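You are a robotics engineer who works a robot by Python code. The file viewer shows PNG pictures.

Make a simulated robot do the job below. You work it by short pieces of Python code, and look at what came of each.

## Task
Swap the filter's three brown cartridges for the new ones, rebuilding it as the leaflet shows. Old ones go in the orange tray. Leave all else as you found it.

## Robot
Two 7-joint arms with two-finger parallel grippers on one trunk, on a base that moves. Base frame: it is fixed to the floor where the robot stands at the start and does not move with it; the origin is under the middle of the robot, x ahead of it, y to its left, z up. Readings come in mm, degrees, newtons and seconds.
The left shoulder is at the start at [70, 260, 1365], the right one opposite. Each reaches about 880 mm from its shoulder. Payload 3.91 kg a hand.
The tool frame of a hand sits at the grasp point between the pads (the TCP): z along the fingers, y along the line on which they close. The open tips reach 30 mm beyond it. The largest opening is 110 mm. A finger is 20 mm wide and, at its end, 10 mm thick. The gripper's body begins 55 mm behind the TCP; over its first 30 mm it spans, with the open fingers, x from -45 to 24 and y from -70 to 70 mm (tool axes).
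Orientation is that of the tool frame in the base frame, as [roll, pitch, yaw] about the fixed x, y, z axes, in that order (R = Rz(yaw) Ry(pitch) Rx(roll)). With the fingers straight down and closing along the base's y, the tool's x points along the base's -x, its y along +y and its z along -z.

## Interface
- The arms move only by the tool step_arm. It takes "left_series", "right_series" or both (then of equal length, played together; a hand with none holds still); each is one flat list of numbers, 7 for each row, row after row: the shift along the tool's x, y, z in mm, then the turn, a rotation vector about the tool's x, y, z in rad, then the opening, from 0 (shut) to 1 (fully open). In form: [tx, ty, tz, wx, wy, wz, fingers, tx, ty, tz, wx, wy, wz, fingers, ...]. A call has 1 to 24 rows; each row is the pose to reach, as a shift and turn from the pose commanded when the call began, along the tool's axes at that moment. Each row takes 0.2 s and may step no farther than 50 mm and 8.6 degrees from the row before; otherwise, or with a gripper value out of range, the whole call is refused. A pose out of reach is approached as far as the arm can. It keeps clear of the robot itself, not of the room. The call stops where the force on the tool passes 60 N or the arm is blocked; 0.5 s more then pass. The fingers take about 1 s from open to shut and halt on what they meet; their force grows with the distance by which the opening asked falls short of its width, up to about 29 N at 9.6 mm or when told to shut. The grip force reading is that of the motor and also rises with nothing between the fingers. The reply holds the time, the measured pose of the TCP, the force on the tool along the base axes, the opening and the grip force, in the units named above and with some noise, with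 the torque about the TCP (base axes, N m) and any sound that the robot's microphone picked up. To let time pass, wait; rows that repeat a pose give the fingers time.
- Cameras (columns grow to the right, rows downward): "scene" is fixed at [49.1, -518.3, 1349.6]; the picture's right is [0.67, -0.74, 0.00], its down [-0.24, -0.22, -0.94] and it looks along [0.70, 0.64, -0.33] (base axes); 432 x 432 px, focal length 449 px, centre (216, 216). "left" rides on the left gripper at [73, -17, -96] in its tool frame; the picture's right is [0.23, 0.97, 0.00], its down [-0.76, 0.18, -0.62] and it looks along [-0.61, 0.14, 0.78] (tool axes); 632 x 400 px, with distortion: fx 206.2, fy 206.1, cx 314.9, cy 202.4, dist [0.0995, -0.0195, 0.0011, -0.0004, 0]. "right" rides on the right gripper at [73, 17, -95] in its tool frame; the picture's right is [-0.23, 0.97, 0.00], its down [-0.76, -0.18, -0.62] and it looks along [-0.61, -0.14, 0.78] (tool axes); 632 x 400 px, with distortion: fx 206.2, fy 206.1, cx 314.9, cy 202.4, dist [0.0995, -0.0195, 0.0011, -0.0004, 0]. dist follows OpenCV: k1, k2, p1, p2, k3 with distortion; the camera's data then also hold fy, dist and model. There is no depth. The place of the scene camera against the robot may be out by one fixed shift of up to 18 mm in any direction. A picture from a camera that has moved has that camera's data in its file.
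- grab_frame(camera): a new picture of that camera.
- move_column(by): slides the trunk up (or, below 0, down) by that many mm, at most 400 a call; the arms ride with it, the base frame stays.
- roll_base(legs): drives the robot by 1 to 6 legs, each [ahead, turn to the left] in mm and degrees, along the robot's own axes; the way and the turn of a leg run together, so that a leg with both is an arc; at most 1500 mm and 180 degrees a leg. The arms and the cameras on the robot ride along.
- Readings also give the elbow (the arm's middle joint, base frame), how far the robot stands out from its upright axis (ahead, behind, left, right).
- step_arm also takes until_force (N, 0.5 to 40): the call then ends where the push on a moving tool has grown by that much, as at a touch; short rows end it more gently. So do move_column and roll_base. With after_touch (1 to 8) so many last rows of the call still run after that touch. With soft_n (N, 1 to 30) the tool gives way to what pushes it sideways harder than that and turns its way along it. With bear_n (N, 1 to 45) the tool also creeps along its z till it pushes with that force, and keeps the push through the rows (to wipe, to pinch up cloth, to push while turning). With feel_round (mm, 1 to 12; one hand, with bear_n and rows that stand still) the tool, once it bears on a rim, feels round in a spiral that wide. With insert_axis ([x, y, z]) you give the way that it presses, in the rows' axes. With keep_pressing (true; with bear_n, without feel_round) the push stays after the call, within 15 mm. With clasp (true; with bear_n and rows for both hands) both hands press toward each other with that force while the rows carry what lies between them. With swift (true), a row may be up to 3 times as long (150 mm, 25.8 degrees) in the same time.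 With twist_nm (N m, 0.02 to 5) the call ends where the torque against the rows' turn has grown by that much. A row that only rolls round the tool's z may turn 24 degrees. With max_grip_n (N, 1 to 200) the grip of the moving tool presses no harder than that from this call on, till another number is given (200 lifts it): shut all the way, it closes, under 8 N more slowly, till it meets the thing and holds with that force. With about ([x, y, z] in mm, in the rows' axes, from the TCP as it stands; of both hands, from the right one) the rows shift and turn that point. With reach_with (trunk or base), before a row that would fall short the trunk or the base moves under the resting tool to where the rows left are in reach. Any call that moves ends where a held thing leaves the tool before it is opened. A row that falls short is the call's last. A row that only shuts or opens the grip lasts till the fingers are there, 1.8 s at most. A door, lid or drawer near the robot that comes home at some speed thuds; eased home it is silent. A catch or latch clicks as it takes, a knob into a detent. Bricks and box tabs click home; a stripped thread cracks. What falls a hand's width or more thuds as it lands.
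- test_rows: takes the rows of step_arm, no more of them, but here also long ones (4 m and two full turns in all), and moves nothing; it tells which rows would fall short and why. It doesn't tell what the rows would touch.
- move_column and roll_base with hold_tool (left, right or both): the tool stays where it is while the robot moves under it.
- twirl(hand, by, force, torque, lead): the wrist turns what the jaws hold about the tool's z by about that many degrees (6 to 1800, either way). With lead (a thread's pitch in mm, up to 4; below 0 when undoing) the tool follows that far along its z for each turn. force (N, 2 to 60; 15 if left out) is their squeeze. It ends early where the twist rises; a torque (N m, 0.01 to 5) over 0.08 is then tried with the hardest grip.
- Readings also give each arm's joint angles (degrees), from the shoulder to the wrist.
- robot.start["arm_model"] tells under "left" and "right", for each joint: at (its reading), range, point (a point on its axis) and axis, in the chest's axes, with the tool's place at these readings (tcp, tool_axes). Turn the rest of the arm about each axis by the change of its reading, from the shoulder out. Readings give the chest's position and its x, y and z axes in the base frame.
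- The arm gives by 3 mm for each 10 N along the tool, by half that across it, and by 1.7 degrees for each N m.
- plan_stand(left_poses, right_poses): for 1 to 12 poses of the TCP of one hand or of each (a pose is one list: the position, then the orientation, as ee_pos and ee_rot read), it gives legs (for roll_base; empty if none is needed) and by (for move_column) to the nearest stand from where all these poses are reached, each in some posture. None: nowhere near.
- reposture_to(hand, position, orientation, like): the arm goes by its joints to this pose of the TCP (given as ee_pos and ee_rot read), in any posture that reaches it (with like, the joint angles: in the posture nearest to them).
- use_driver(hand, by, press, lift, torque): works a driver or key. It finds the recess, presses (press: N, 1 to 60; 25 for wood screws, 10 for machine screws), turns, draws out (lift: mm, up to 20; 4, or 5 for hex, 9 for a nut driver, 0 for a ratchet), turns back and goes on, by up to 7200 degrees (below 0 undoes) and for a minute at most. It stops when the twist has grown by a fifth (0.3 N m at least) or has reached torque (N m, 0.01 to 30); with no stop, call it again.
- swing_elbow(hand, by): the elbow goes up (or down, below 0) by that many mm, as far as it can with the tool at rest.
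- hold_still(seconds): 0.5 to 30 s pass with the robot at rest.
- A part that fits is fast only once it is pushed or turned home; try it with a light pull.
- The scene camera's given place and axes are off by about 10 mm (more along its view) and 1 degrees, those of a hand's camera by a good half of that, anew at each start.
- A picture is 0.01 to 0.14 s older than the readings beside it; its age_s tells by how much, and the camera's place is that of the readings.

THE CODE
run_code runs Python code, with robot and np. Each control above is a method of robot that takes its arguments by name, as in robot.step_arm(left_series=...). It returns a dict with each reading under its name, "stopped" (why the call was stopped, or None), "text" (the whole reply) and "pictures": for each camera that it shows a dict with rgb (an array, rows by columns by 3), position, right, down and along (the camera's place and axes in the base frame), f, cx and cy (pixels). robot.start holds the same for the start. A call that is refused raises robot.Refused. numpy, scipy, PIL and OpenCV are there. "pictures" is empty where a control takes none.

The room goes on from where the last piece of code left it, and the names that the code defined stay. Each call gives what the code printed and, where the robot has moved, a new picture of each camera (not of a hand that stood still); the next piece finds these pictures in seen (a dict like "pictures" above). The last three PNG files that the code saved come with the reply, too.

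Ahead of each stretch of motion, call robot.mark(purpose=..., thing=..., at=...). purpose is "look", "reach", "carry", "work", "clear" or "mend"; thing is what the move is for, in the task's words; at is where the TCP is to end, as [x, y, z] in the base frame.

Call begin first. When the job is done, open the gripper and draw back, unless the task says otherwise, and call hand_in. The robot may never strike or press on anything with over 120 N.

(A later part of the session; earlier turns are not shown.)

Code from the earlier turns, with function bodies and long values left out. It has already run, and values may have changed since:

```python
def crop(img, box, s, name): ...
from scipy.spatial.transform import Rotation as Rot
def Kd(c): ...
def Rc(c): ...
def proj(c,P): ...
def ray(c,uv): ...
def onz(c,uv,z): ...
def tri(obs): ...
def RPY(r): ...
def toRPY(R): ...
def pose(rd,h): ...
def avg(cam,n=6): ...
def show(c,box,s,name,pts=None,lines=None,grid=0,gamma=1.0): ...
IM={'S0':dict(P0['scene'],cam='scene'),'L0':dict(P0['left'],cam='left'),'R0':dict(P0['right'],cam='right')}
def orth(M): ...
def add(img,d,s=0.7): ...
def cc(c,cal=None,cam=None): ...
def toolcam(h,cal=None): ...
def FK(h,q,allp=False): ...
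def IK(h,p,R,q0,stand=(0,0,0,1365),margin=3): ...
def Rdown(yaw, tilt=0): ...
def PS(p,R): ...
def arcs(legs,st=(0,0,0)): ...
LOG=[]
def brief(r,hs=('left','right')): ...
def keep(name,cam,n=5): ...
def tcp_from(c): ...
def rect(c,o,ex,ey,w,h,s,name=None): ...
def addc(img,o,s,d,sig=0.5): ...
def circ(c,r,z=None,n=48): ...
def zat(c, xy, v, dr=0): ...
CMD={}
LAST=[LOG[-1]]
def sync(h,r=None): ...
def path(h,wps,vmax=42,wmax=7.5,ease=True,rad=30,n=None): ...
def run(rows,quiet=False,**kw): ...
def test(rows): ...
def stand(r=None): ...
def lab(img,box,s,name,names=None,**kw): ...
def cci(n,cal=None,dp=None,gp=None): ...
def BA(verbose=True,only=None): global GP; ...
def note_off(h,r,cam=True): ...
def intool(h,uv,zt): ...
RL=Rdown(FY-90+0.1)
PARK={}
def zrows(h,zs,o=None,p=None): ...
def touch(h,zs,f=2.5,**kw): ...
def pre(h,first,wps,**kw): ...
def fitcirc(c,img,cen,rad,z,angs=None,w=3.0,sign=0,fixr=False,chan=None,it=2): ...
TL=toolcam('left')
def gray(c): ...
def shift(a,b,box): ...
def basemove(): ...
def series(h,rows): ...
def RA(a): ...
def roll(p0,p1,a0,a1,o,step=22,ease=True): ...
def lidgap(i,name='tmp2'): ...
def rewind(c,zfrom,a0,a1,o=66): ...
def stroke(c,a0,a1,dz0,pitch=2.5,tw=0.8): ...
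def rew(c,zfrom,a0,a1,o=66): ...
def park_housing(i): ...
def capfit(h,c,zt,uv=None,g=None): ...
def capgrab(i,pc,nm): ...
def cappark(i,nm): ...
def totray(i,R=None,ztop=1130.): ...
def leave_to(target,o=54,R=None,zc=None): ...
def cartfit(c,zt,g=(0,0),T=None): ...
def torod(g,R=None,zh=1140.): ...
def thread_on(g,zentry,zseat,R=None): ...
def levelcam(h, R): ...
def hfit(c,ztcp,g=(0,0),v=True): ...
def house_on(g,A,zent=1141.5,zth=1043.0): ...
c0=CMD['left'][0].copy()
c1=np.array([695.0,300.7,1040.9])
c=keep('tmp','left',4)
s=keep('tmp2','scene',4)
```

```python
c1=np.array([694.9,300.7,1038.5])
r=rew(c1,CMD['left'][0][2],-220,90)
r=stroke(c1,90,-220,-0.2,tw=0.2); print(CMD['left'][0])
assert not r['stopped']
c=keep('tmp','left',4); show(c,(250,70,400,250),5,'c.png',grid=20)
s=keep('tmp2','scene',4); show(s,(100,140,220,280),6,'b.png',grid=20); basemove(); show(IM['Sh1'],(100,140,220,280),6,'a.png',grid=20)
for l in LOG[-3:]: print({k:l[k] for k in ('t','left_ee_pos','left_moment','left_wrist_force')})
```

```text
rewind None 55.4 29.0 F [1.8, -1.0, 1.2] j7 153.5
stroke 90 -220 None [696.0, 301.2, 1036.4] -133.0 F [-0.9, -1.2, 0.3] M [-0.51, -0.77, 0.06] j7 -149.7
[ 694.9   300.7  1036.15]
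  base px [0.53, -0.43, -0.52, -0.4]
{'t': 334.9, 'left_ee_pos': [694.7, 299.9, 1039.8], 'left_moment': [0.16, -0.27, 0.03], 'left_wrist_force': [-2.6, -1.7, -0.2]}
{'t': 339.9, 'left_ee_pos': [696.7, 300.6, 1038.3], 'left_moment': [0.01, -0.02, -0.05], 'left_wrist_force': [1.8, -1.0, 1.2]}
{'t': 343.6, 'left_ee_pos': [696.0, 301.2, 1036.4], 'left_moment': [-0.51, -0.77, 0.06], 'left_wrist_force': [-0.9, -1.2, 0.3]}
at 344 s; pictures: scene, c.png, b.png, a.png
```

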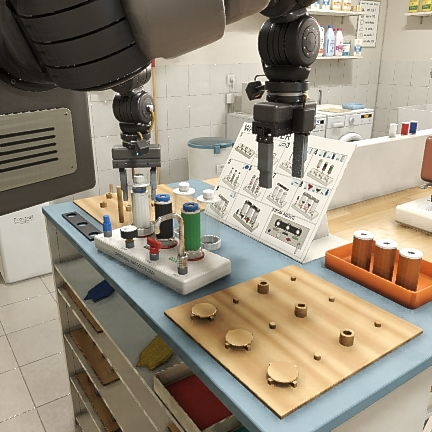

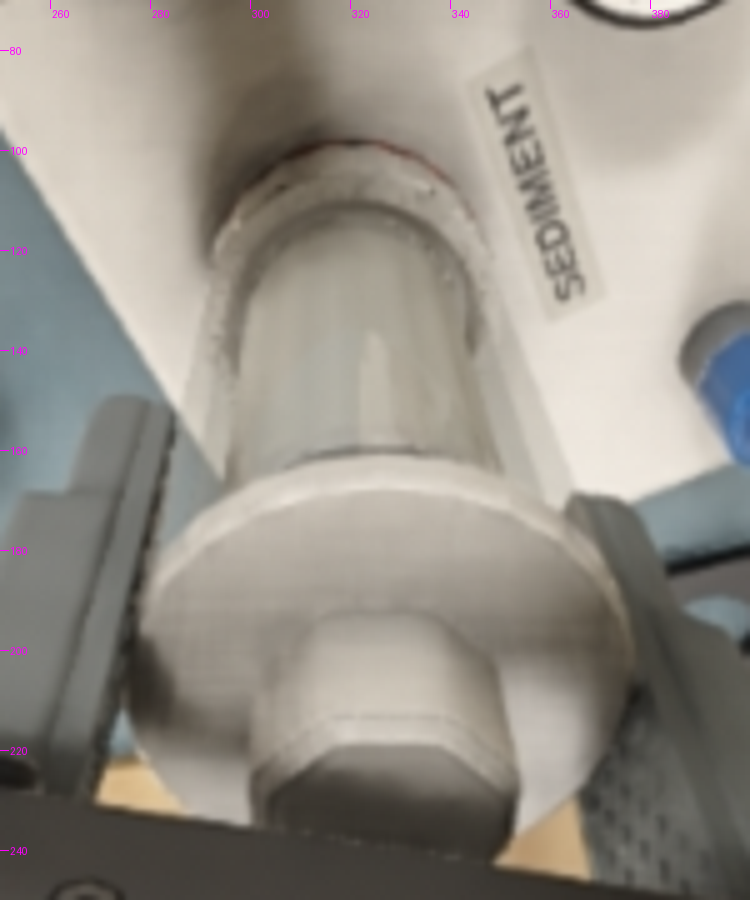

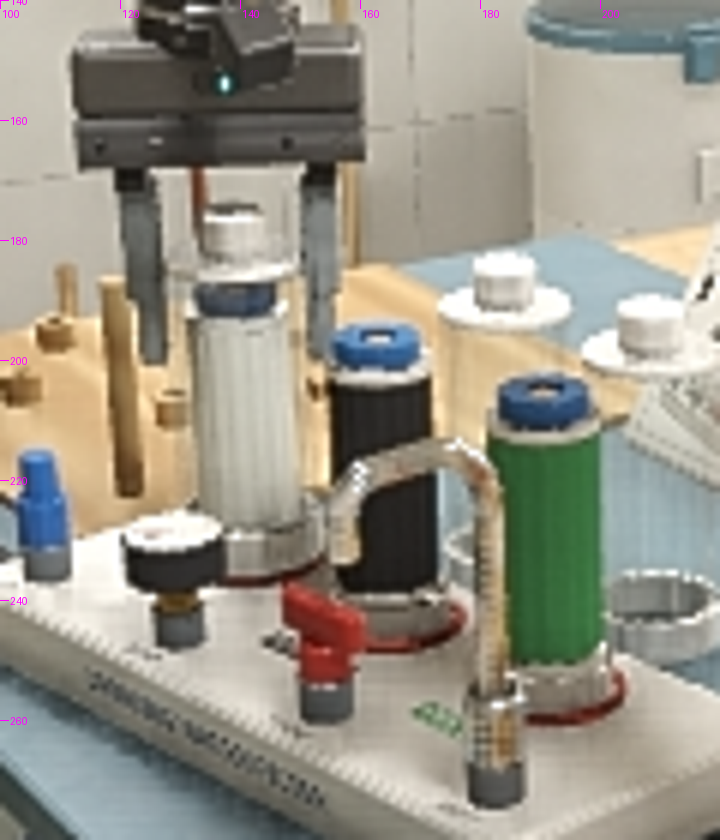

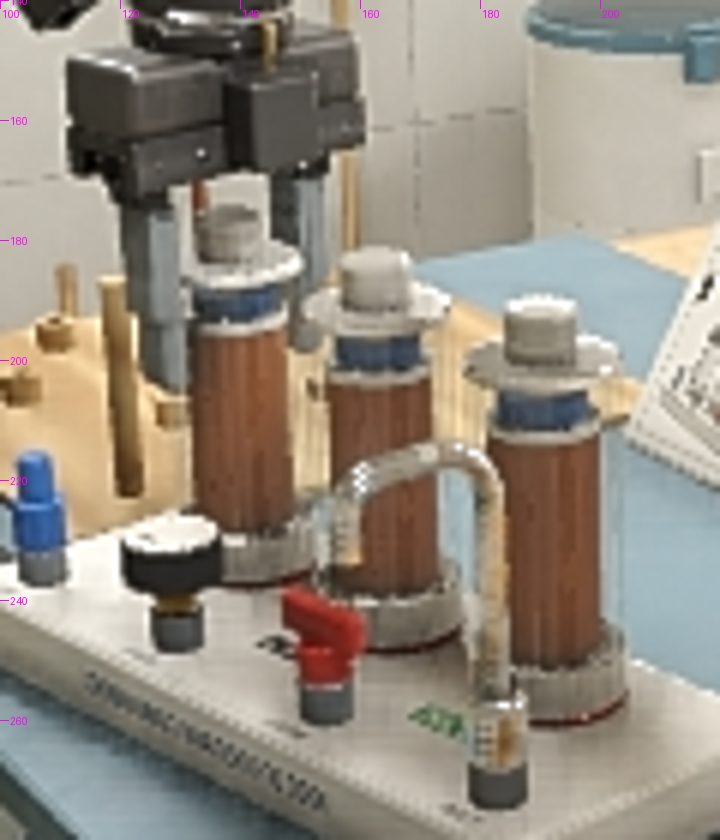

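```python
def rewopen(c,a0,a1,o=66):
    p0=CMD['left'][0].copy(); s=np.sign(a1-a0)
    rows=[(p0,RA(a0),o/110),(c,RA(a0+s*3),o/110)]+roll(c,c,a0+s*3,a1,o,step=23.5)
    r=run({'left':rows},quiet=True); print('rewound',r['stopped'],r['left_ee_pos'],r['left_ee_rot'],r['left_wrist_force'],r['left_moment']); return r
def lidfit(name='tmp',zt=-16,sv='a.png'):
    c=keep(name,'left',4); f=fitcirc(TL,c['rgb'],(1,0),28.3,zt,angs=np.r_[np.arange(-120,-40,4),np.arange(40,120,4)]); print('  lid',f[0].round(2),round(f[1],2),round(f[2],2))
    T=dict(TL); T['rgb']=c['rgb']; show(T,(250,80,400,250),5,sv,grid=20,lines=[circ(f[0],f[1],zt)]); return f
c1=np.array([694.2,300.7,1036.2])
r=rewopen(c1,-220,90); lidfit()
T=dict(TL); T['rgb']=IM['Lh1']['rgb']; show(T,(250,80,400,250),5,'b.png',grid=20)
print(fitcirc(TL,IM['Lh1']['rgb'],(1,0),28.3,-16,angs=np.r_[np.arange(-120,-40,4),np.arange(40,120,4)]))
```

```text
rewound None [694.0, 300.8, 1037.4] [-179.9, -0.1, 177.3] [-0.8, 0.4, -0.8] [-0.01, 0.0, 0.01]
  lid [ 1.43 -0.27] 27.34 0.42
(array([-0.07,  0.17]), np.float64(27.67501791086443), np.float64(0.17992877061497836), 39)
at 348 s; pictures: scene, left, a.png, b.png
```

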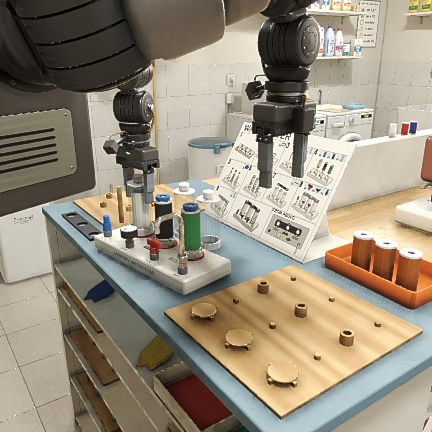

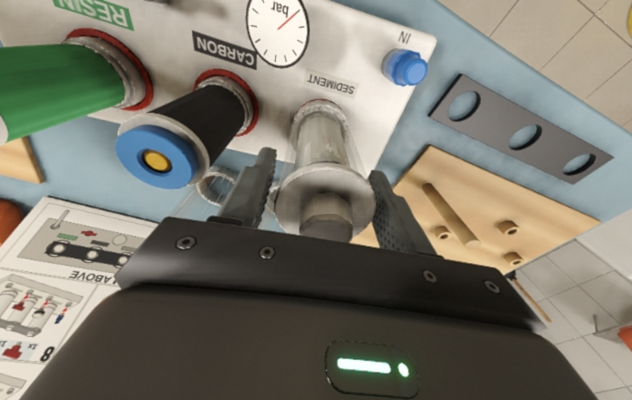

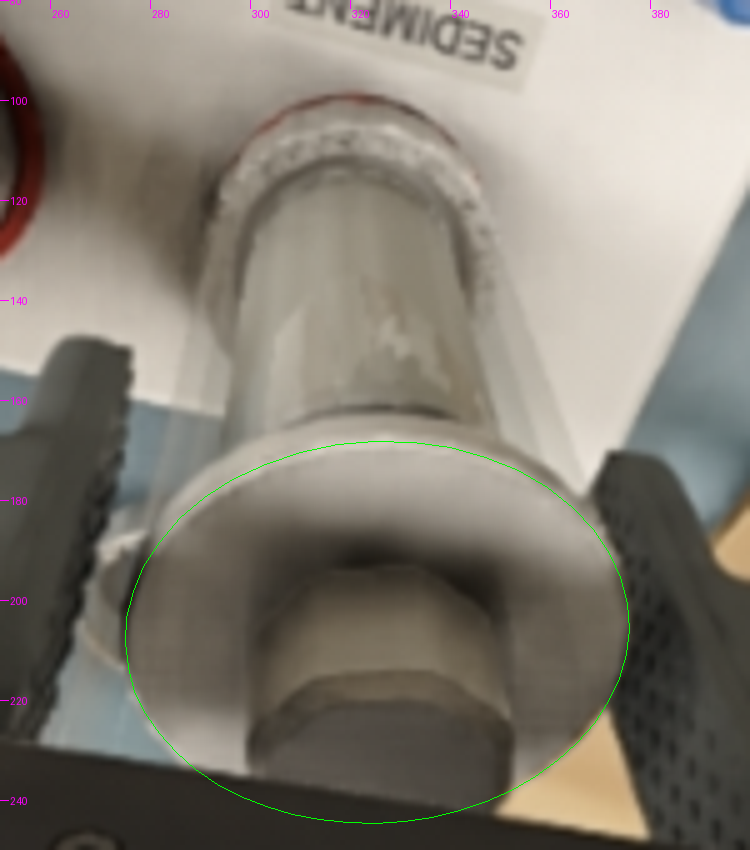

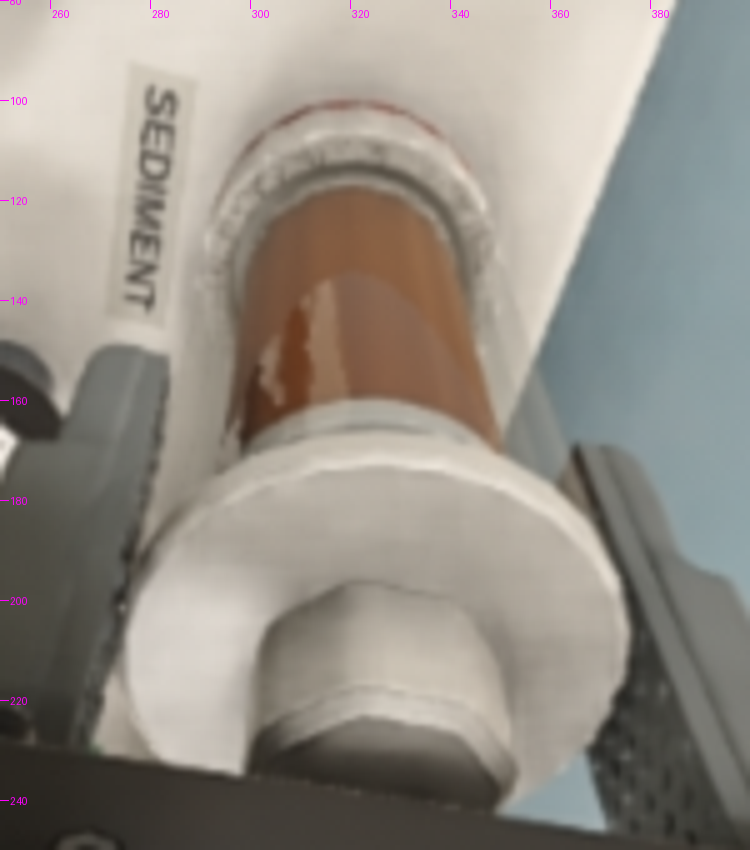

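```python
def final(c,a0,fast,slow=6,n=24,tw=0.35,dz0=-0.1):
    A=[]; a=a0
    st=[12]+[ (fast-12)/max(1,int(np.ceil((fast-12)/22))) ]*max(1,int(np.ceil((fast-12)/22))) if fast>12 else []
    st+= [slow]*(n-len(st))
    A=a0-np.cumsum(st)
    rows=[(c+[0,0,dz0+(x-a0)/360*2.5],RA(x),0) for x in A]
    r=run({'left':rows},quiet=True,twist_nm=tw)
    print('final',r['stopped'],r['left_ee_pos'],r['left_ee_rot'],'F',r['left_wrist_force'],'M',r['left_moment'],'w',r['left_grip_width'])
    Rm=pose(r,'left')[1]; a=np.degrees(Rot.from_matrix(Rm@RL.T).as_rotvec()[2]); 
    while a>a0+5: a-=360
    while a<a0-355: a+=360
    print('  A',round(a,1),'turned',round(a0-a,1)); return r,a
r=run({'left':[(c1,RA(90),0)]},quiet=True); print(r['left_grip_width'],r['left_grasp_force'],r['left_moment'])
r,a1=final(c1,90,70)
basemove(); lidgap(1); lidfit()
```

```text
56.5 28.5 [0.51, 0.22, 0.04]
final stopped in row 20 (left hand): the torque grew by the amount asked; the commanded pose is now the measured one [695.6, 301.7, 1036.5] [179.9, 0.0, 19.3] F [1.4, -1.0, -0.4] M [-0.01, -0.37, -0.49] w 56.5
  A -67.8 turned 157.8
  base px [0.5, -0.42, -0.47, -0.41]
  R [167 160 171 178 160 132 190 196 243 201  91  74  75  65  61 159 195 191 193 195 195]
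  lid [ 1.71 -0.75] 27.8 0.19
at 353 s; pictures: scene, left, a.png
```

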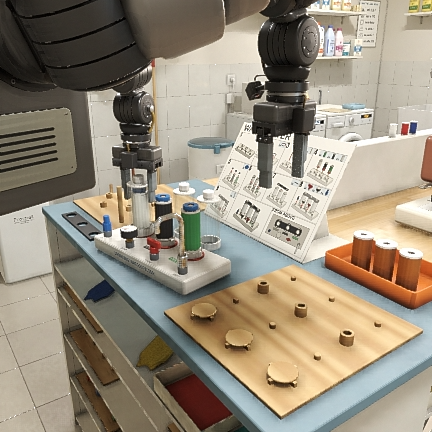

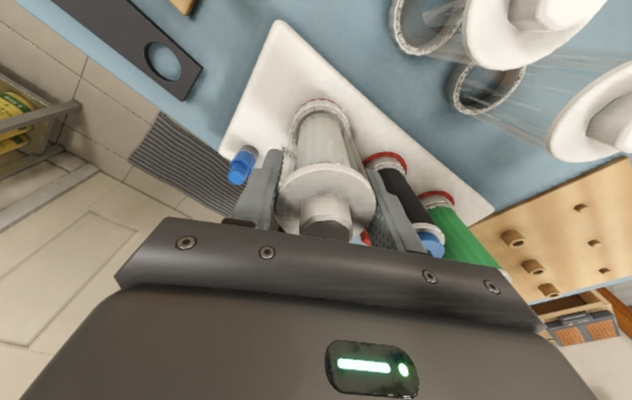

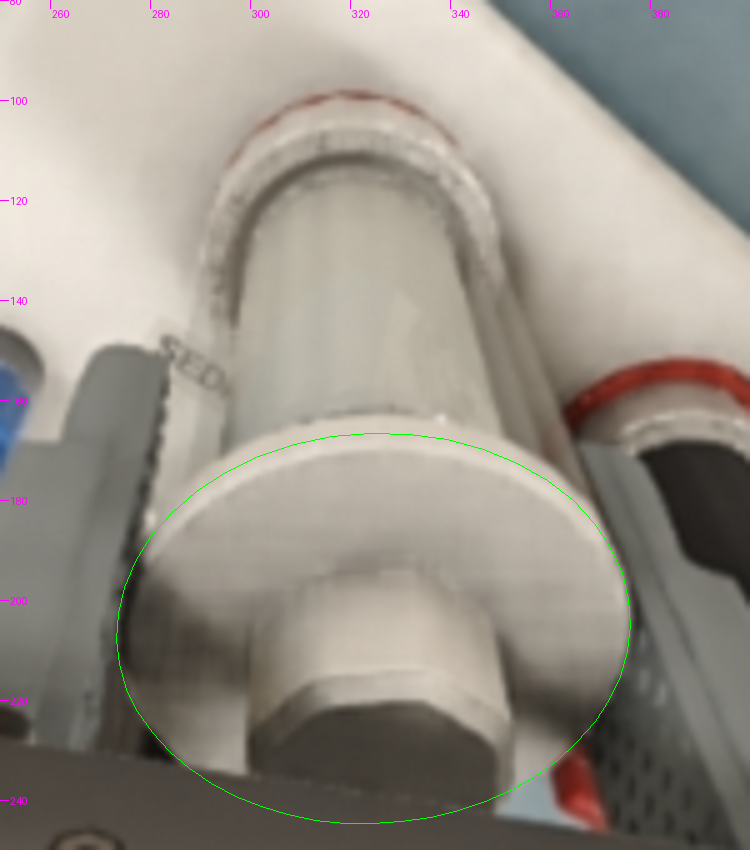

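```python
for l in LOG:
    if 'left_moment' in l and abs(l['left_moment'][2])>0.12: print(l['t'],l['left_ee_pos'],l['left_ee_rot'],l['left_moment'],l['left_wrist_force'],l['left_grip_width'],(l['stopped'] or '')[:70])
print(LAST[0]['text'])
```

```text
28.1 [695.3, 301.6, 1035.6] [-179.9, 0.2, 87.1] [-0.28, 0.47, -0.21] [1.1, 0.0, -11.3] 56.6 
33.7 [695.5, 301.7, 1035.7] [-179.9, 0.0, 87.6] [0.02, -0.15, 0.28] [-0.4, -1.9, -15.9] 56.6 
101.8 [688.5, 209.0, 1034.8] [-179.8, -0.1, -147.7] [-0.11, 0.05, -0.19] [1.6, -2.2, 1.6] 56.2 
102.3 [688.5, 208.9, 1034.8] [-179.8, -0.1, -145.8] [-0.37, -0.58, -0.23] [-0.9, 0.0, 0.4] 56.2 
353.1 [695.6, 301.7, 1036.5] [179.9, 0.0, 19.3] [-0.01, -0.37, -0.49] [1.4, -1.0, -0.4] 56.5 stopped in row 20 (left hand): the torque grew by the amount asked; th
t: 353.1
left_ee_pos: [695.6, 301.7, 1036.5]
left_ee_rot: [179.9, 0.0, 19.3]
left_wrist_force: [1.4, -1.0, -0.4]
left_moment: [-0.01, -0.37, -0.49]
left_grip_width: 56.5
left_grasp_force: 28.7
left_joint angles: [100.8, 15.4, -125.9, 94.6, -56.4, 7.9, 1.0]
left_elbow: [579.4, 465.6, 1426.4]
right_ee_pos: [659.6, -126.2, 1168.9]
right_ee_rot: [-179.9, -0.1, 87.0]
right_wrist_force: [0.4, 0.4, 0.5]
right_moment: [-0.02, 0.0, -0.02]
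right_grip_width: 79.5
right_grasp_force: 0.1
right_joint angles: [115.5, 38.2, -115.0, 122.7, -72.0, 12.1, -88.5]
right_elbow: [590.4, -344.6, 1498.3]
left joints allow a turn about the tool's z of: [180.0, -180.0]
trunk travel left (down, up): [-884.0, 56.0]
robot x, y, heading: [180.6, 79.8, 6.6]
stands out: [631.0, 284.0, 413.0, 548.0]
chest position: [182.7, 83.0, 1374.4]
chest axes: [[0.9938, 0.1115, -0.0004], [-0.1115, 0.9938, 0.0], [0.0004, 0.0, 1.0]]
stopped in row 20 (left hand): the torque grew by the amount asked; the commanded pose is now the measured one
at 353 s; pictures: none, as the robot has not moved
```

```python
def topark(i,nm,a):
    ph=PARK['h%d'%i][0]+np.array([-1.0,0.6,0]); p=CMD['left'][0].copy(); R0=CMD['left'][1]
    robot.mark(purpose='reach',thing='housing of the %s cartridge'%nm,at=[float(x) for x in ph])
    ll=pre('left',[(p,R0,70/110)],[((p[0],p[1],1108),RA(a+(0-a)*0.2),70),((ph[0],ph[1],1108),RA(a*0.1),72),((ph[0],ph[1],1064),RA(0),72)],rad=16,vmax=32,wmax=8)
    for x in ll: print(x[0].round(0),end=' ')
    r=run({'left':ll}); note_off('left',r)
    c=keep('Lp%dh'%i,'left',4); show(c,(220,70,420,220),4.5,'c.png',grid=20)
    for z in (1064-1008.3,1065.3-1008.3): print(fitcirc(TL,c['rgb'],(0,0),28.3,z))
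topark(2,'black',a1)
s=keep('tmp2','scene',4); show(s,(100,140,220,280),6,'b.png',grid=20); basemove()
```

```text
[ 696.  302. 1036.] [ 696.  302. 1054.] [ 696.  302. 1085.] [ 704.  300. 1107.] [ 722.  295. 1108.] [ 742.  291. 1108.] [ 761.  286. 1108.] [ 781.  281. 1108.] [ 801.  276. 1108.] [ 815.  273. 1098.] [ 816.  273. 1075.] [ 816.  273. 1064.] t 356.6 stopped: None
  left [815.7, 274.3, 1061.8] [-179.8, -0.3, 88.5] F [-0.1, 0.6, 0.4] M [-0.04, -0.01, 0.05] w 71.6 g 0.0 q [94.7, 0.0, -120.7, 49.6, -69.0, 23.1, 44.7]
  > left joints allow a turn about the tool's z of: [240.0, -140.0]
  off left [[-0.3, 1.7, -2.2, 0.31, 0.19, 1.37], [-0.61, 3.26, -0.09, 0.19, 0.2, 1.26]]
(array([0.9, 0.2]), np.float64(28.145954164282617), np.float64(0.5265900313802518), 35)
(array([0.51, 0.3 ]), np.float64(28.41169964654315), np.float64(0.637826721499323), 37)
  base px [0.63, -0.29, -0.24, -0.64]
at 357 s; pictures: scene, left, c.png, b.png
```

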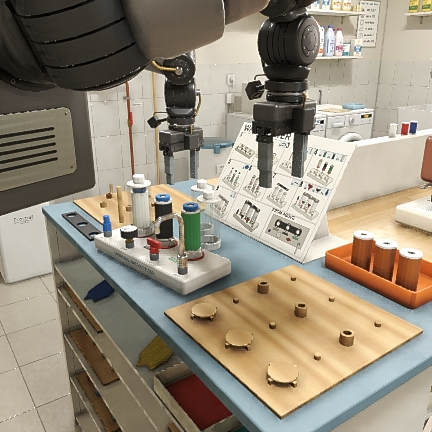

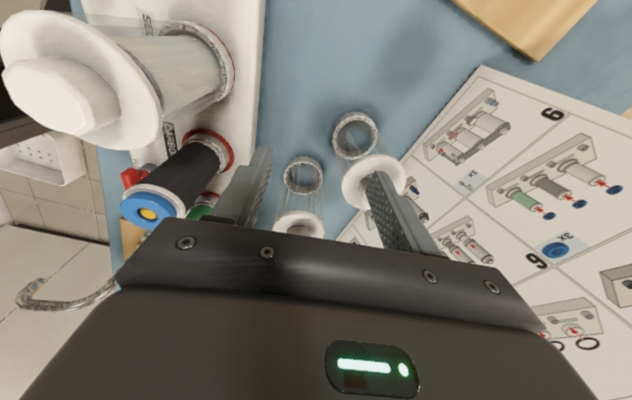

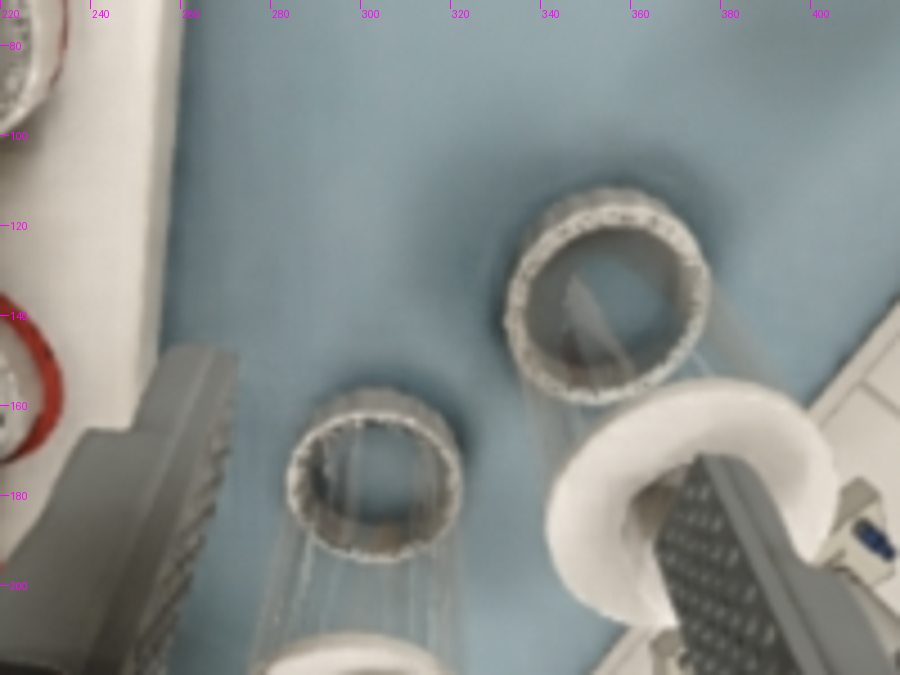

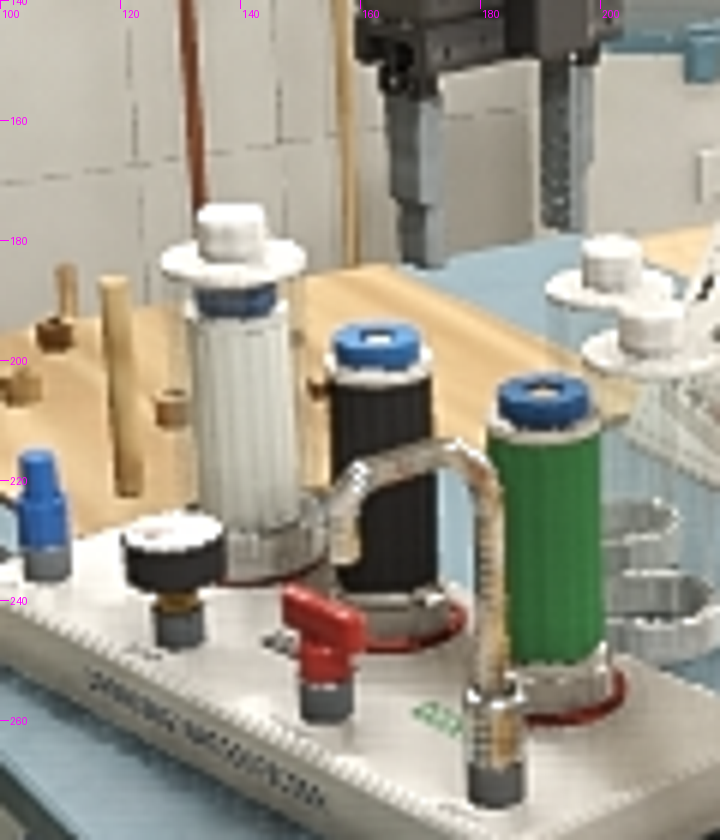

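```python
print(LAST[0]['text'])
s=keep('S7','scene',4); show(s,(130,130,290,290),6,'b.png',grid=20)
c=keep('Lp2h2','left',4); show(c,(0,0,632,400),1.7,'c.png',grid=40)
print(shift(IM['Lp2h'],IM['Lp2h2'],(330,110,380,160)))
g=intool('left',(373,182),1063-1008.3); print(g)
for z in (53,55,57): print(z,fitcirc(TL,c['rgb'],g,28.3,z,angs=np.arange(-130,131,5)))
g2=intool('left',(355,137),1063-896); print(g2)
for z in (165,168): print(z,fitcirc(TL,c['rgb'],g2,28,z))
g3=intool('left',(303,178),1063-896); print(g3); print(fitcirc(TL,c['rgb'],g3,28,167))
```

```text
t: 356.6
left_ee_pos: [815.7, 274.3, 1061.8]
left_ee_rot: [-179.8, -0.3, 88.5]
left_wrist_force: [-0.1, 0.6, 0.4]
left_moment: [-0.04, -0.01, 0.05]
left_grip_width: 71.6
left_grasp_force: 0.0
left_joint angles: [94.7, 0.0, -120.7, 49.6, -69.0, 23.1, 44.7]
left_elbow: [600.1, 363.6, 1391.6]
right_ee_pos: [658.5, -126.8, 1168.8]
right_ee_rot: [-179.9, -0.1, 87.0]
right_wrist_force: [0.0, 0.1, 0.9]
right_moment: [-0.01, -0.03, 0.01]
right_grip_width: 79.5
right_grasp_force: 0.1
right_joint angles: [115.5, 38.2, -115.0, 122.8, -72.0, 12.2, -88.5]
right_elbow: [590.4, -344.6, 1498.3]
left joints allow a turn about the tool's z of: [240.0, -140.0]
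trunk travel left (down, up): [-884.0, 56.0]
robot x, y, heading: [180.6, 79.8, 6.6]
stands out: [711.0, 284.0, 328.0, 548.0]
chest position: [182.5, 83.2, 1374.6]
chest axes: [[0.9938, 0.1116, -0.0003], [-0.1116, 0.9938, -0.0001], [0.0003, 0.0001, 1.0]]
[-0.009999999776482582, 0.009999999776482582]
[-13.64  51.07  54.7 ]
53 (array([-15.32,  51.62]), np.float64(27.946660250257615), np.float64(0.4107565830553259), 52)
55 (array([-14.95,  51.53]), np.float64(27.564881505825635), np.float64(0.6173935652143676), 51)
57 (array([-15.5 ,  52.12]), np.float64(27.49805577889797), np.float64(0.6121757025267662), 50)
[-15.85  52.97 167.  ]
165 (array([-16.1 ,  51.29]), np.float64(27.37615338156545), np.float64(0.447708057861421), 60)
168 (array([-16.79,  52.34]), np.float64(27.898369419485572), np.float64(0.5854000549730376), 60)
[-93.06  -1.91 167.  ]
(array([-94.58,  -2.07]), np.float64(27.075425249763896), np.float64(0.6919093719163989), 60)
at 357 s; pictures: b.png, c.png
```

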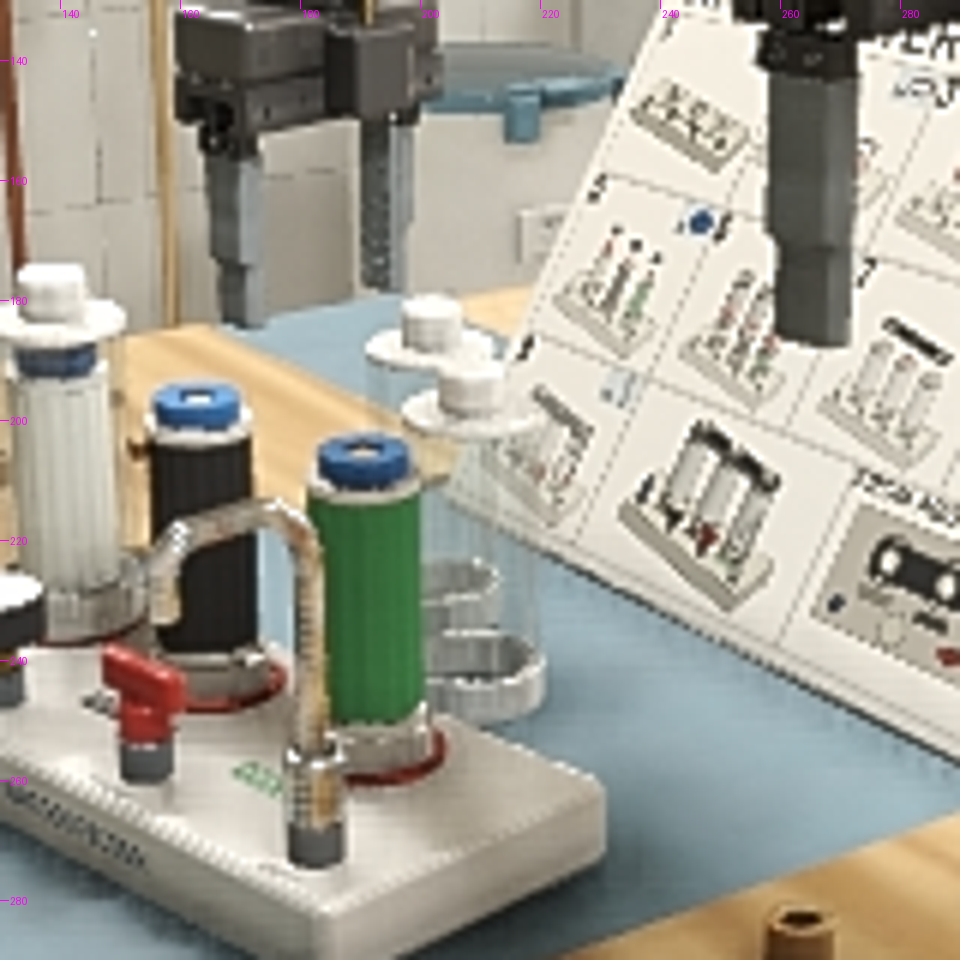

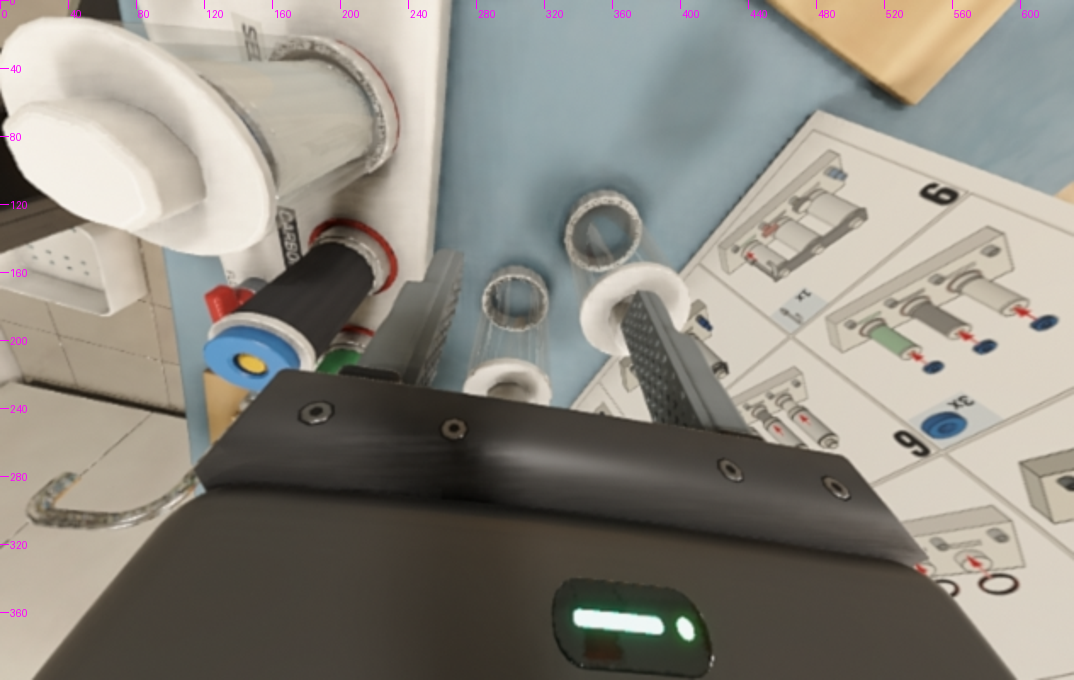

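```python
def meas(h,n=8):
    ps=[];Rs=[]
    for i in range(n):
        c=dict(robot.grab_frame(camera=h)['pictures'][h],cam=h); p,R=tcp_from(c); ps.append(p); Rs.append(R)
    return np.mean(ps,0),Rot.from_matrix(Rs).mean().as_matrix(),np.std(ps,0)
pm,Rm,sd=meas('left'); print(pm,sd,np.degrees(Rot.from_matrix(Rm@RA(0).T).as_rotvec()))
W=lambda t: pm+Rm@np.array(t)
h2=W((-15.8,51.6,54.5)); print('lid',h2,'foot',W((-16.9,52.5,168)))
for uv in ((481,66),(440,113),(400,163),(345,232)):
    print(uv,W(intool('left',uv,pm[2]-882)))
print(W(intool('left',(303,178),pm[2]-896)))
CMD['left']=(pm-np.array([0,0.8,1.2]),Rm)
g2=np.array([h2[0],h2[1]-0.8,992.0]); print(g2)
p=CMD['left'][0]
ll=path('left',[((p[0]+4,p[1]-1,1070),None,74),((g2[0],g2[1],1070),RA(0),74),((g2[0],g2[1],1052),RA(0),74)],rad=8,vmax=24)
test({'left':pre('left',ll,[(g2,RA(0),72),(g2+[0,0,188],RA(30),72)])})
```

```text
[ 815.39  275.86 1063.91] [0. 0. 0.] [0.19 0.2  1.26]
lid [ 866.33  258.79 1009.17] foot [866.79 258.03 895.67]
(481, 66) [980.67 353.35 881.65]
(440, 113) [966.41 302.44 881.54]
(400, 163) [950.32 228.54 881.36]
(345, 232) [913.3   67.07 880.98]
[810.32 182.86 895.72]
[866.33 257.99 992.  ]
left hand would fall short: row 4, 5, 6, 7, 8, 9, 10, 11, 12 (row 4: joint 3 at its end (1 is at the shoulder); short by 14.0 mm and 0.0 degrees; another posture of the arm reaches the last pose; with reach_with the robot looks for a place from which the rows are in reach)
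at 357 s; pictures: scene
```

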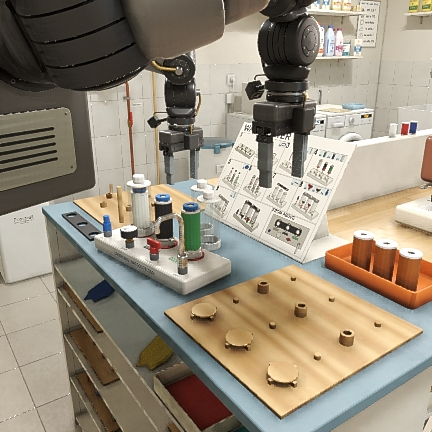

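```python
am=robot.start['arm_model']['left']
print({k:(v if k!='joints' else None) for k,v in am.items()} if isinstance(am,dict) else am)
if isinstance(am,dict) and 'joints' in am:
    for j in am['joints']: print(j)
rpy=lambda R:[float(x) for x in Rot.from_matrix(R).as_euler('xyz',degrees=True)]
P=lambda p,R:[float(x) for x in p]+rpy(R)
print(robot.plan_stand(left_poses=[P((866.3,258.8,993),RA(0)),P((866.3,258.8,1070),RA(0)),P((866.3,258.8,1130),RA(0))])['text'])
for A in (0,-30,30,60,90):
    ll=path('left',[((p[0]+4,p[1]-1,1070),None,74),((g2[0],g2[1],1070),RA(A),74),(g2,RA(A),74)],rad=8,vmax=24)
    print(A,end=' '); test({'left':ll})
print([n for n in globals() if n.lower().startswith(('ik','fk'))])
```

```text
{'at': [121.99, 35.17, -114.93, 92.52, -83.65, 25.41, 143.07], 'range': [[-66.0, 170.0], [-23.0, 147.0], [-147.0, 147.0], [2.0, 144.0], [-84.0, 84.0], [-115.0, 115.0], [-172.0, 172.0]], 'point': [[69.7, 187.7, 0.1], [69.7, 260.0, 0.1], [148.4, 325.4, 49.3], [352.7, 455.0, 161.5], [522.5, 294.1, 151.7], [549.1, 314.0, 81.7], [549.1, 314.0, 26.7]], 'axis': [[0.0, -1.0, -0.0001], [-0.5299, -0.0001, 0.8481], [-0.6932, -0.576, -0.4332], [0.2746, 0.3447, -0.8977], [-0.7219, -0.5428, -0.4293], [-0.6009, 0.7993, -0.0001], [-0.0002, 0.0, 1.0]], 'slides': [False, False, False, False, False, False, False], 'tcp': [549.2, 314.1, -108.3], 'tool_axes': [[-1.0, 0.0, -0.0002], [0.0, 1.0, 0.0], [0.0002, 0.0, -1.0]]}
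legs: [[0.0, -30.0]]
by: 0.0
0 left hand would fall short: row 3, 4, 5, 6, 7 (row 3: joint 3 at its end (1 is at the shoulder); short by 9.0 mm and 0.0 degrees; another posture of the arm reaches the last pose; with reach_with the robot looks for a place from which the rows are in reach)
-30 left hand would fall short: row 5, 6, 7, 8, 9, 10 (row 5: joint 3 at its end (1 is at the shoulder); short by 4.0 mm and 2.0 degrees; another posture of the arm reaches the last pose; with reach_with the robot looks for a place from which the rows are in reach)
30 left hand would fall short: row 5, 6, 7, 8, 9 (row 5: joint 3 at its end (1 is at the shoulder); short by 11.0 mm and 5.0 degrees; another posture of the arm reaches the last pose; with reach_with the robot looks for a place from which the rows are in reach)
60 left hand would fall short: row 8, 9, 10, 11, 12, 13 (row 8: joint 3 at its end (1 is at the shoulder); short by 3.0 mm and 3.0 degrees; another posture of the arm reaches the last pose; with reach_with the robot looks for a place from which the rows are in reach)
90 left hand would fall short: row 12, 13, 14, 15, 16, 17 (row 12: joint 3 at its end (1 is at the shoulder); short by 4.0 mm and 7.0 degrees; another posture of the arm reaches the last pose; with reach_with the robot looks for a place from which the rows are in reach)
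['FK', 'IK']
at 357 s; pictures: scene
```

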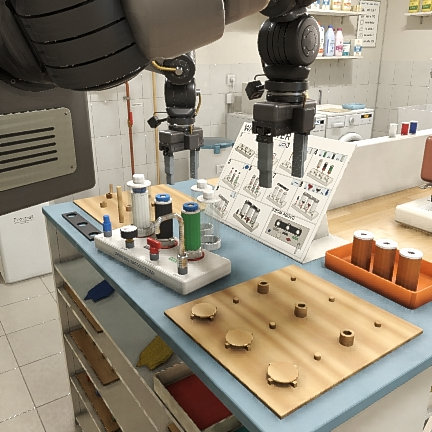

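```python
c=IM['Rc3i']; show(c,(0,0,340,280),3,'a.png',grid=20,gamma=0.7)
for uv in ((165,10),(200,110),(228,195)): print('edge',onz(c,uv,880.5))
for uv in ((128,50),(135,35),(150,22),(135,85),(150,100),(165,108)): print('base',[onz(c,uv,z).round(0) for z in (150,300)])
print([ (l['t'],l['stands out']) for l in LOG[:3] if 'stands out' in l], robot.start.get('stands out'))
```

```text
edge [559.03 245.23 880.5 ]
edge [532.46 155.22 880.5 ]
edge [491.55  19.71 880.5 ]
base [array([ -2., 318., 150.]), array([101., 300., 300.])]
base [array([ 59., 348., 150.]), array([153., 325., 300.])]
base [array([139., 364., 150.]), array([221., 339., 300.])]
base [array([-71., 218., 150.]), array([ 41., 214., 300.])]
base [array([-57., 157., 150.]), array([ 53., 162., 300.])]
base [array([-20., 115., 150.]), array([ 85., 126., 300.])]
[(4.7, [604.0, 284.0, 536.0, 387.0]), (8.3, [579.0, 284.0, 334.0, 531.0]), (9.3, [577.0, 284.0, 334.0, 531.0])] [603.0, 284.0, 536.0, 386.0]
at 357 s; pictures: a.png
```

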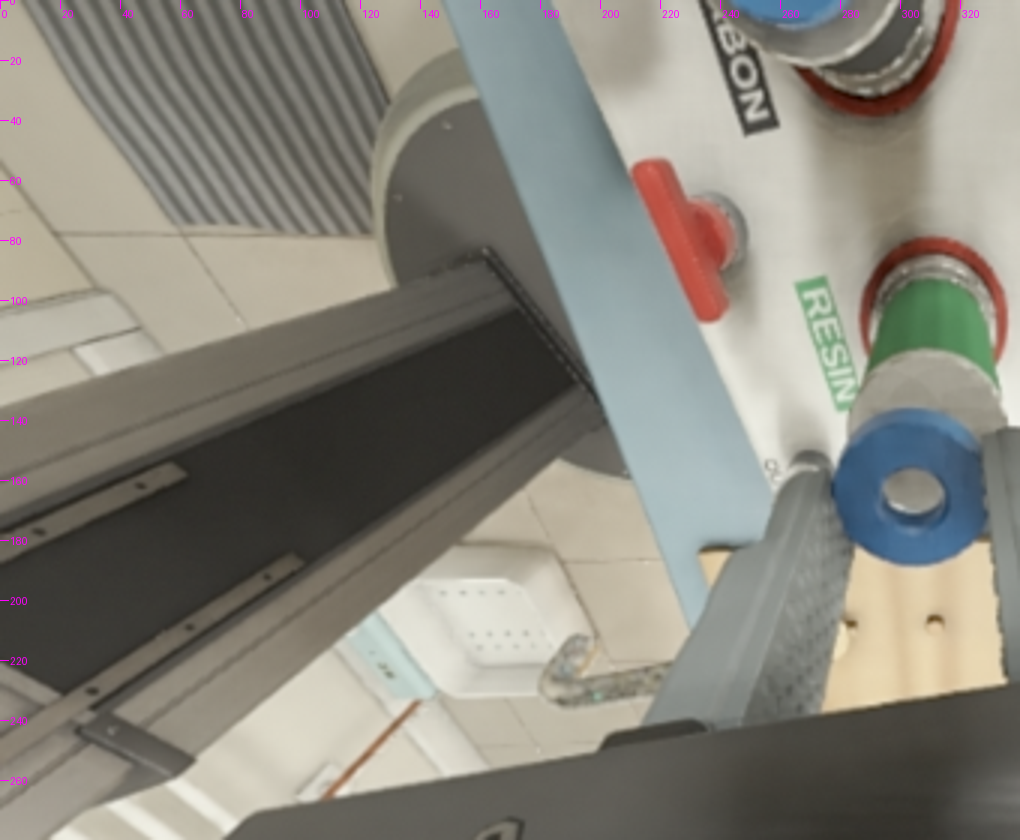

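```python
q0=np.array(LAST[0]['left_joint angles'],float)
st=(182.5,83.2,6.4,1374.6)
print(FK('left',q0)[0], RPY([0,0,6.4])@FK('left',q0)[0]+[182.5,83.2,1374.6])
for dh in (0,-6,-8,-10,-12):
    s=(182.5,83.2,6.4+dh,1374.6); out=[]
    for z in (993,1070,1130):
        q,e=IK('left',(866.3,258.8,z),RA(0),q0,s); out.append((q.round(0).tolist(),round(e,1)))
    print(dh,out)
for dh in (0,-10):
    s=(182.5,83.2,6.4+dh,1374.6)
    for nm,pp,R,qq in (('H2',(689.4,209.3,1036),RA(0),[98,10,-118,80,-65,10,60]),('H3',(683.7,116.8,1036),RA(0),[98,0,-118,70,-65,10,60]),('h3',(811,183,993),RA(0),[90,0,-120,40,-65,20,50]),('br',(678,545,910),Rdown(-103.4),[90,40,-120,100,-60,0,-100])):
        q,e=IK('left',pp,R,np.array(qq,float),s); print(dh,nm,q.round(0),round(e,1))
```

```text
[ 651.58  118.06 -311.33] [ 816.86  273.16 1063.27]
0 [([84.0, -13.0, -144.0, 22.0, -55.0, 43.0, 44.0], np.float64(16.4)), ([92.0, -13.0, -144.0, 25.0, -60.0, 48.0, 42.0], np.float64(7.7)), ([98.0, -13.0, -144.0, 28.0, -64.0, 52.0, 41.0], np.float64(6.2))]
-6 [([86.0, -4.0, -139.0, 30.0, -57.0, 38.0, 44.0], np.float64(0.0)), ([94.0, -1.0, -130.0, 37.0, -67.0, 33.0, 40.0], np.float64(0.0)), ([100.0, -0.0, -129.0, 40.0, -72.0, 36.0, 39.0], np.float64(0.0))]
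-8 [([86.0, 1.0, -130.0, 34.0, -61.0, 30.0, 41.0], np.float64(0.0)), ([95.0, 4.0, -125.0, 43.0, -69.0, 28.0, 41.0], np.float64(0.0)), ([101.0, 5.0, -124.0, 45.0, -73.0, 31.0, 40.0], np.float64(0.0))]
-10 [([87.0, 6.0, -125.0, 40.0, -63.0, 24.0, 42.0], np.float64(0.0)), ([95.0, 9.0, -122.0, 48.0, -69.0, 24.0, 43.0], np.float64(0.0)), ([101.0, 10.0, -121.0, 50.0, -74.0, 27.0, 42.0], np.float64(0.0))]
-12 [([88.0, 11.0, -123.0, 46.0, -63.0, 21.0, 43.0], np.float64(0.0)), ([96.0, 13.0, -121.0, 53.0, -69.0, 22.0, 45.0], np.float64(0.0)), ([102.0, 14.0, -120.0, 55.0, -74.0, 25.0, 45.0], np.float64(0.0))]
0 H2 [  95.    6. -115.   90.  -66.    5.   74.] 0.0
0 H3 [  93.   -6. -112.   81.  -68.    7.   79.] 0.0
0 h3 [  86.  -15. -129.   33.  -64.   28.   47.] 0.0
0 br [ 72.  43. -99.  71. -65.  -6.   9.] 0.0
-10 H2 [  96.   20. -116.  103.  -65.    1.   82.] 0.0
-10 H3 [  94.    7. -113.   94.  -67.    3.   88.] 0.0
-10 h3 [  88.    7. -117.   59.  -65.   12.   57.] 0.0
-10 br [  72.   58. -104.   84.  -59.   -6.   15.] 0.0
at 357 s; pictures: none, as the robot has not moved
```

```python
robot.mark(purpose='reach',thing='housing of the black cartridge',at=[866.3,258.0,992.0])
r=robot.roll_base(legs=[[0,-8]],hold_tool='left'); LAST[0]=r; brief(r); print(r['robot x, y, heading'],r['chest position'])
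pm2,Rm2,_=meas('left',1); print(pm2,np.degrees(Rot.from_matrix(Rm2@RA(0).T).as_rotvec()))
c=keep('Lp2h3','left',4); show(c,(0,0,632,400),1.7,'c.png',grid=40)
for z in (165,168): print(z,fitcirc(TL,c['rgb'],(-16.5,52),28,z))
print(fitcirc(TL,c['rgb'],(-15.3,51.6),28.3,53,angs=np.arange(-130,131,5)))
```

```text
t 359.0 stopped: None
  left [814.5, 275.2, 1063.5] [-179.7, -0.1, 88.3] F [0.3, -0.3, 0.4] M [-0.05, 0.01, -0.06] w 71.6 g 0.1 q [96.5, 15.8, -117.4, 67.2, -68.6, 15.6, 52.6]
  right [626.0, -189.3, 1168.5] [-179.7, -0.3, 78.9] F [-0.4, -0.4, -0.3] M [0.04, -0.01, 0.03] w 79.5 g 0.1 q [115.2, 38.2, -114.5, 122.6, -72.3, 12.2, -88.4]
[185.1, 84.1, -1.6] [182.3, 82.7, 1374.5]
[ 816.01  276.81 1064.12] [0.11 0.19 1.18]
165 (array([-16.51,  51.69]), np.float64(27.209322434296947), np.float64(0.5224191370976072), 59)
168 (array([-17.48,  52.65]), np.float64(27.569055066004122), np.float64(0.6206880627901334), 59)
(array([-15.79,  51.71]), np.float64(27.635429710548628), np.float64(0.5378059719194077), 52)
at 359 s; pictures: scene, right, c.png
```

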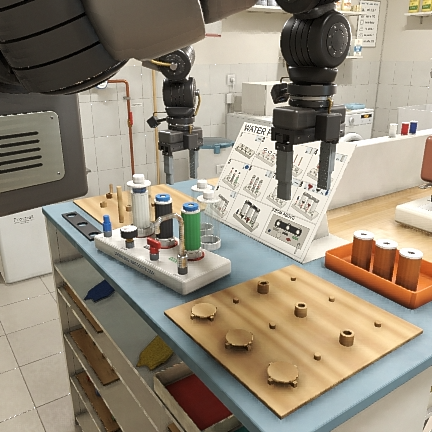

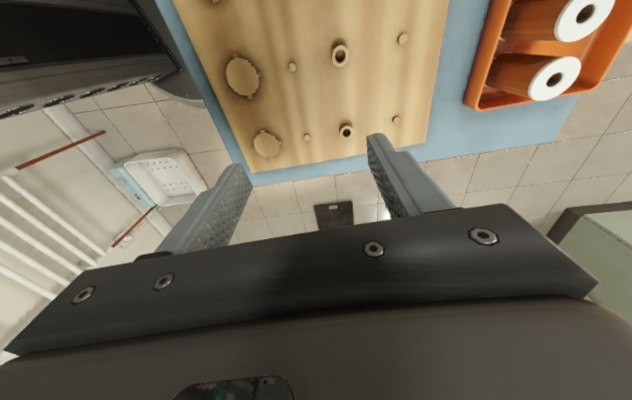

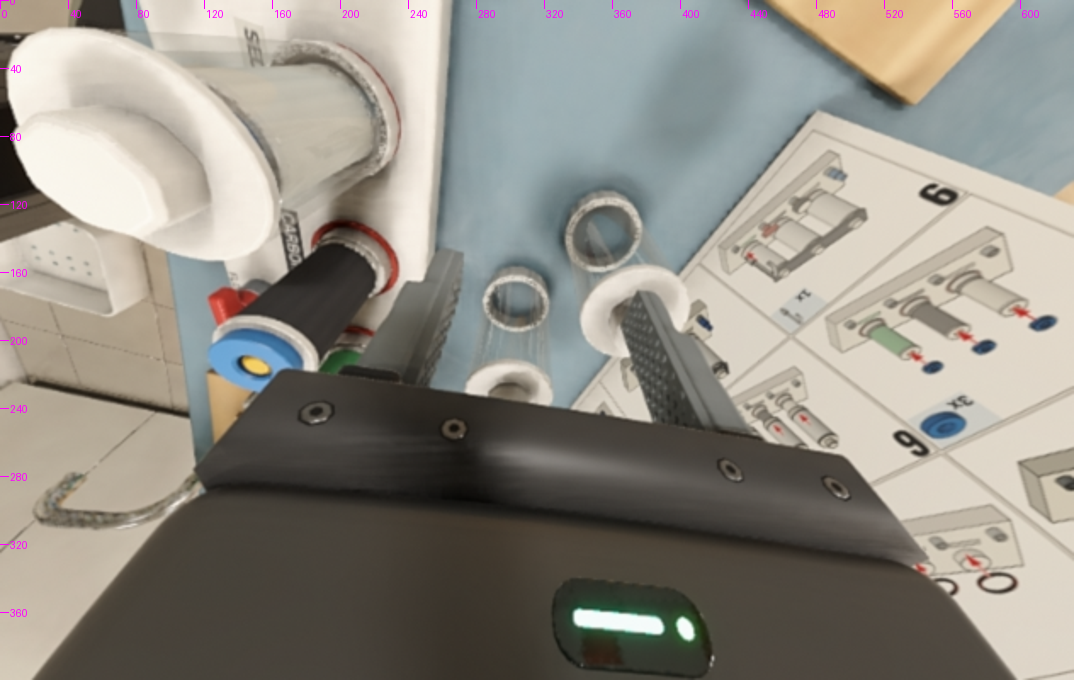

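```python
sync('right',r)
CMD['left']=(np.array([815.3,275.0,1062.5]),Rm2)
p=CMD['left'][0]; g2=np.array([866.2,257.6,992.0])
ll=path('left',[((p[0]+4,p[1]-1,1069),None,74),((g2[0],g2[1],1069),RA(0),74),((g2[0],g2[1],1056),RA(0),74)],rad=8,vmax=24)
test({'left':pre('left',ll,[(g2,RA(0),72),(g2+[0,0,188],RA(30),72)])})
r=run({'left':ll}); note_off('left',r)
c=keep('Lp2h4','left',4); show(c,(220,70,420,220),4.5,'c.png',grid=20)
for z in (47.7,49): print(fitcirc(TL,c['rgb'],(0,0),28.3,z))
```

```text
every row is in reach
t 360.9 stopped: None
  left [866.6, 259.7, 1058.4] [180.0, 0.2, 87.0] F [-0.2, -0.3, 0.4] M [-0.03, -0.01, 0.02] w 73.5 g 0.0 q [93.2, 3.5, -125.6, 40.3, -67.7, 28.6, 40.1]
  > left joints allow a turn about the tool's z of: [230.0, -160.0]
  off left [[0.4, 2.1, 2.4, -0.2, 0.01, -0.13], [0.04, 3.82, 0.74, -0.18, -0.03, -0.1]]
(array([-3.07,  1.32]), np.float64(28.345503743277753), np.float64(0.29603839216733974), 60)
(array([-3.56,  1.46]), np.float64(28.52079859589237), np.float64(0.1973028384935187), 60)
at 361 s; pictures: scene, left, c.png
```

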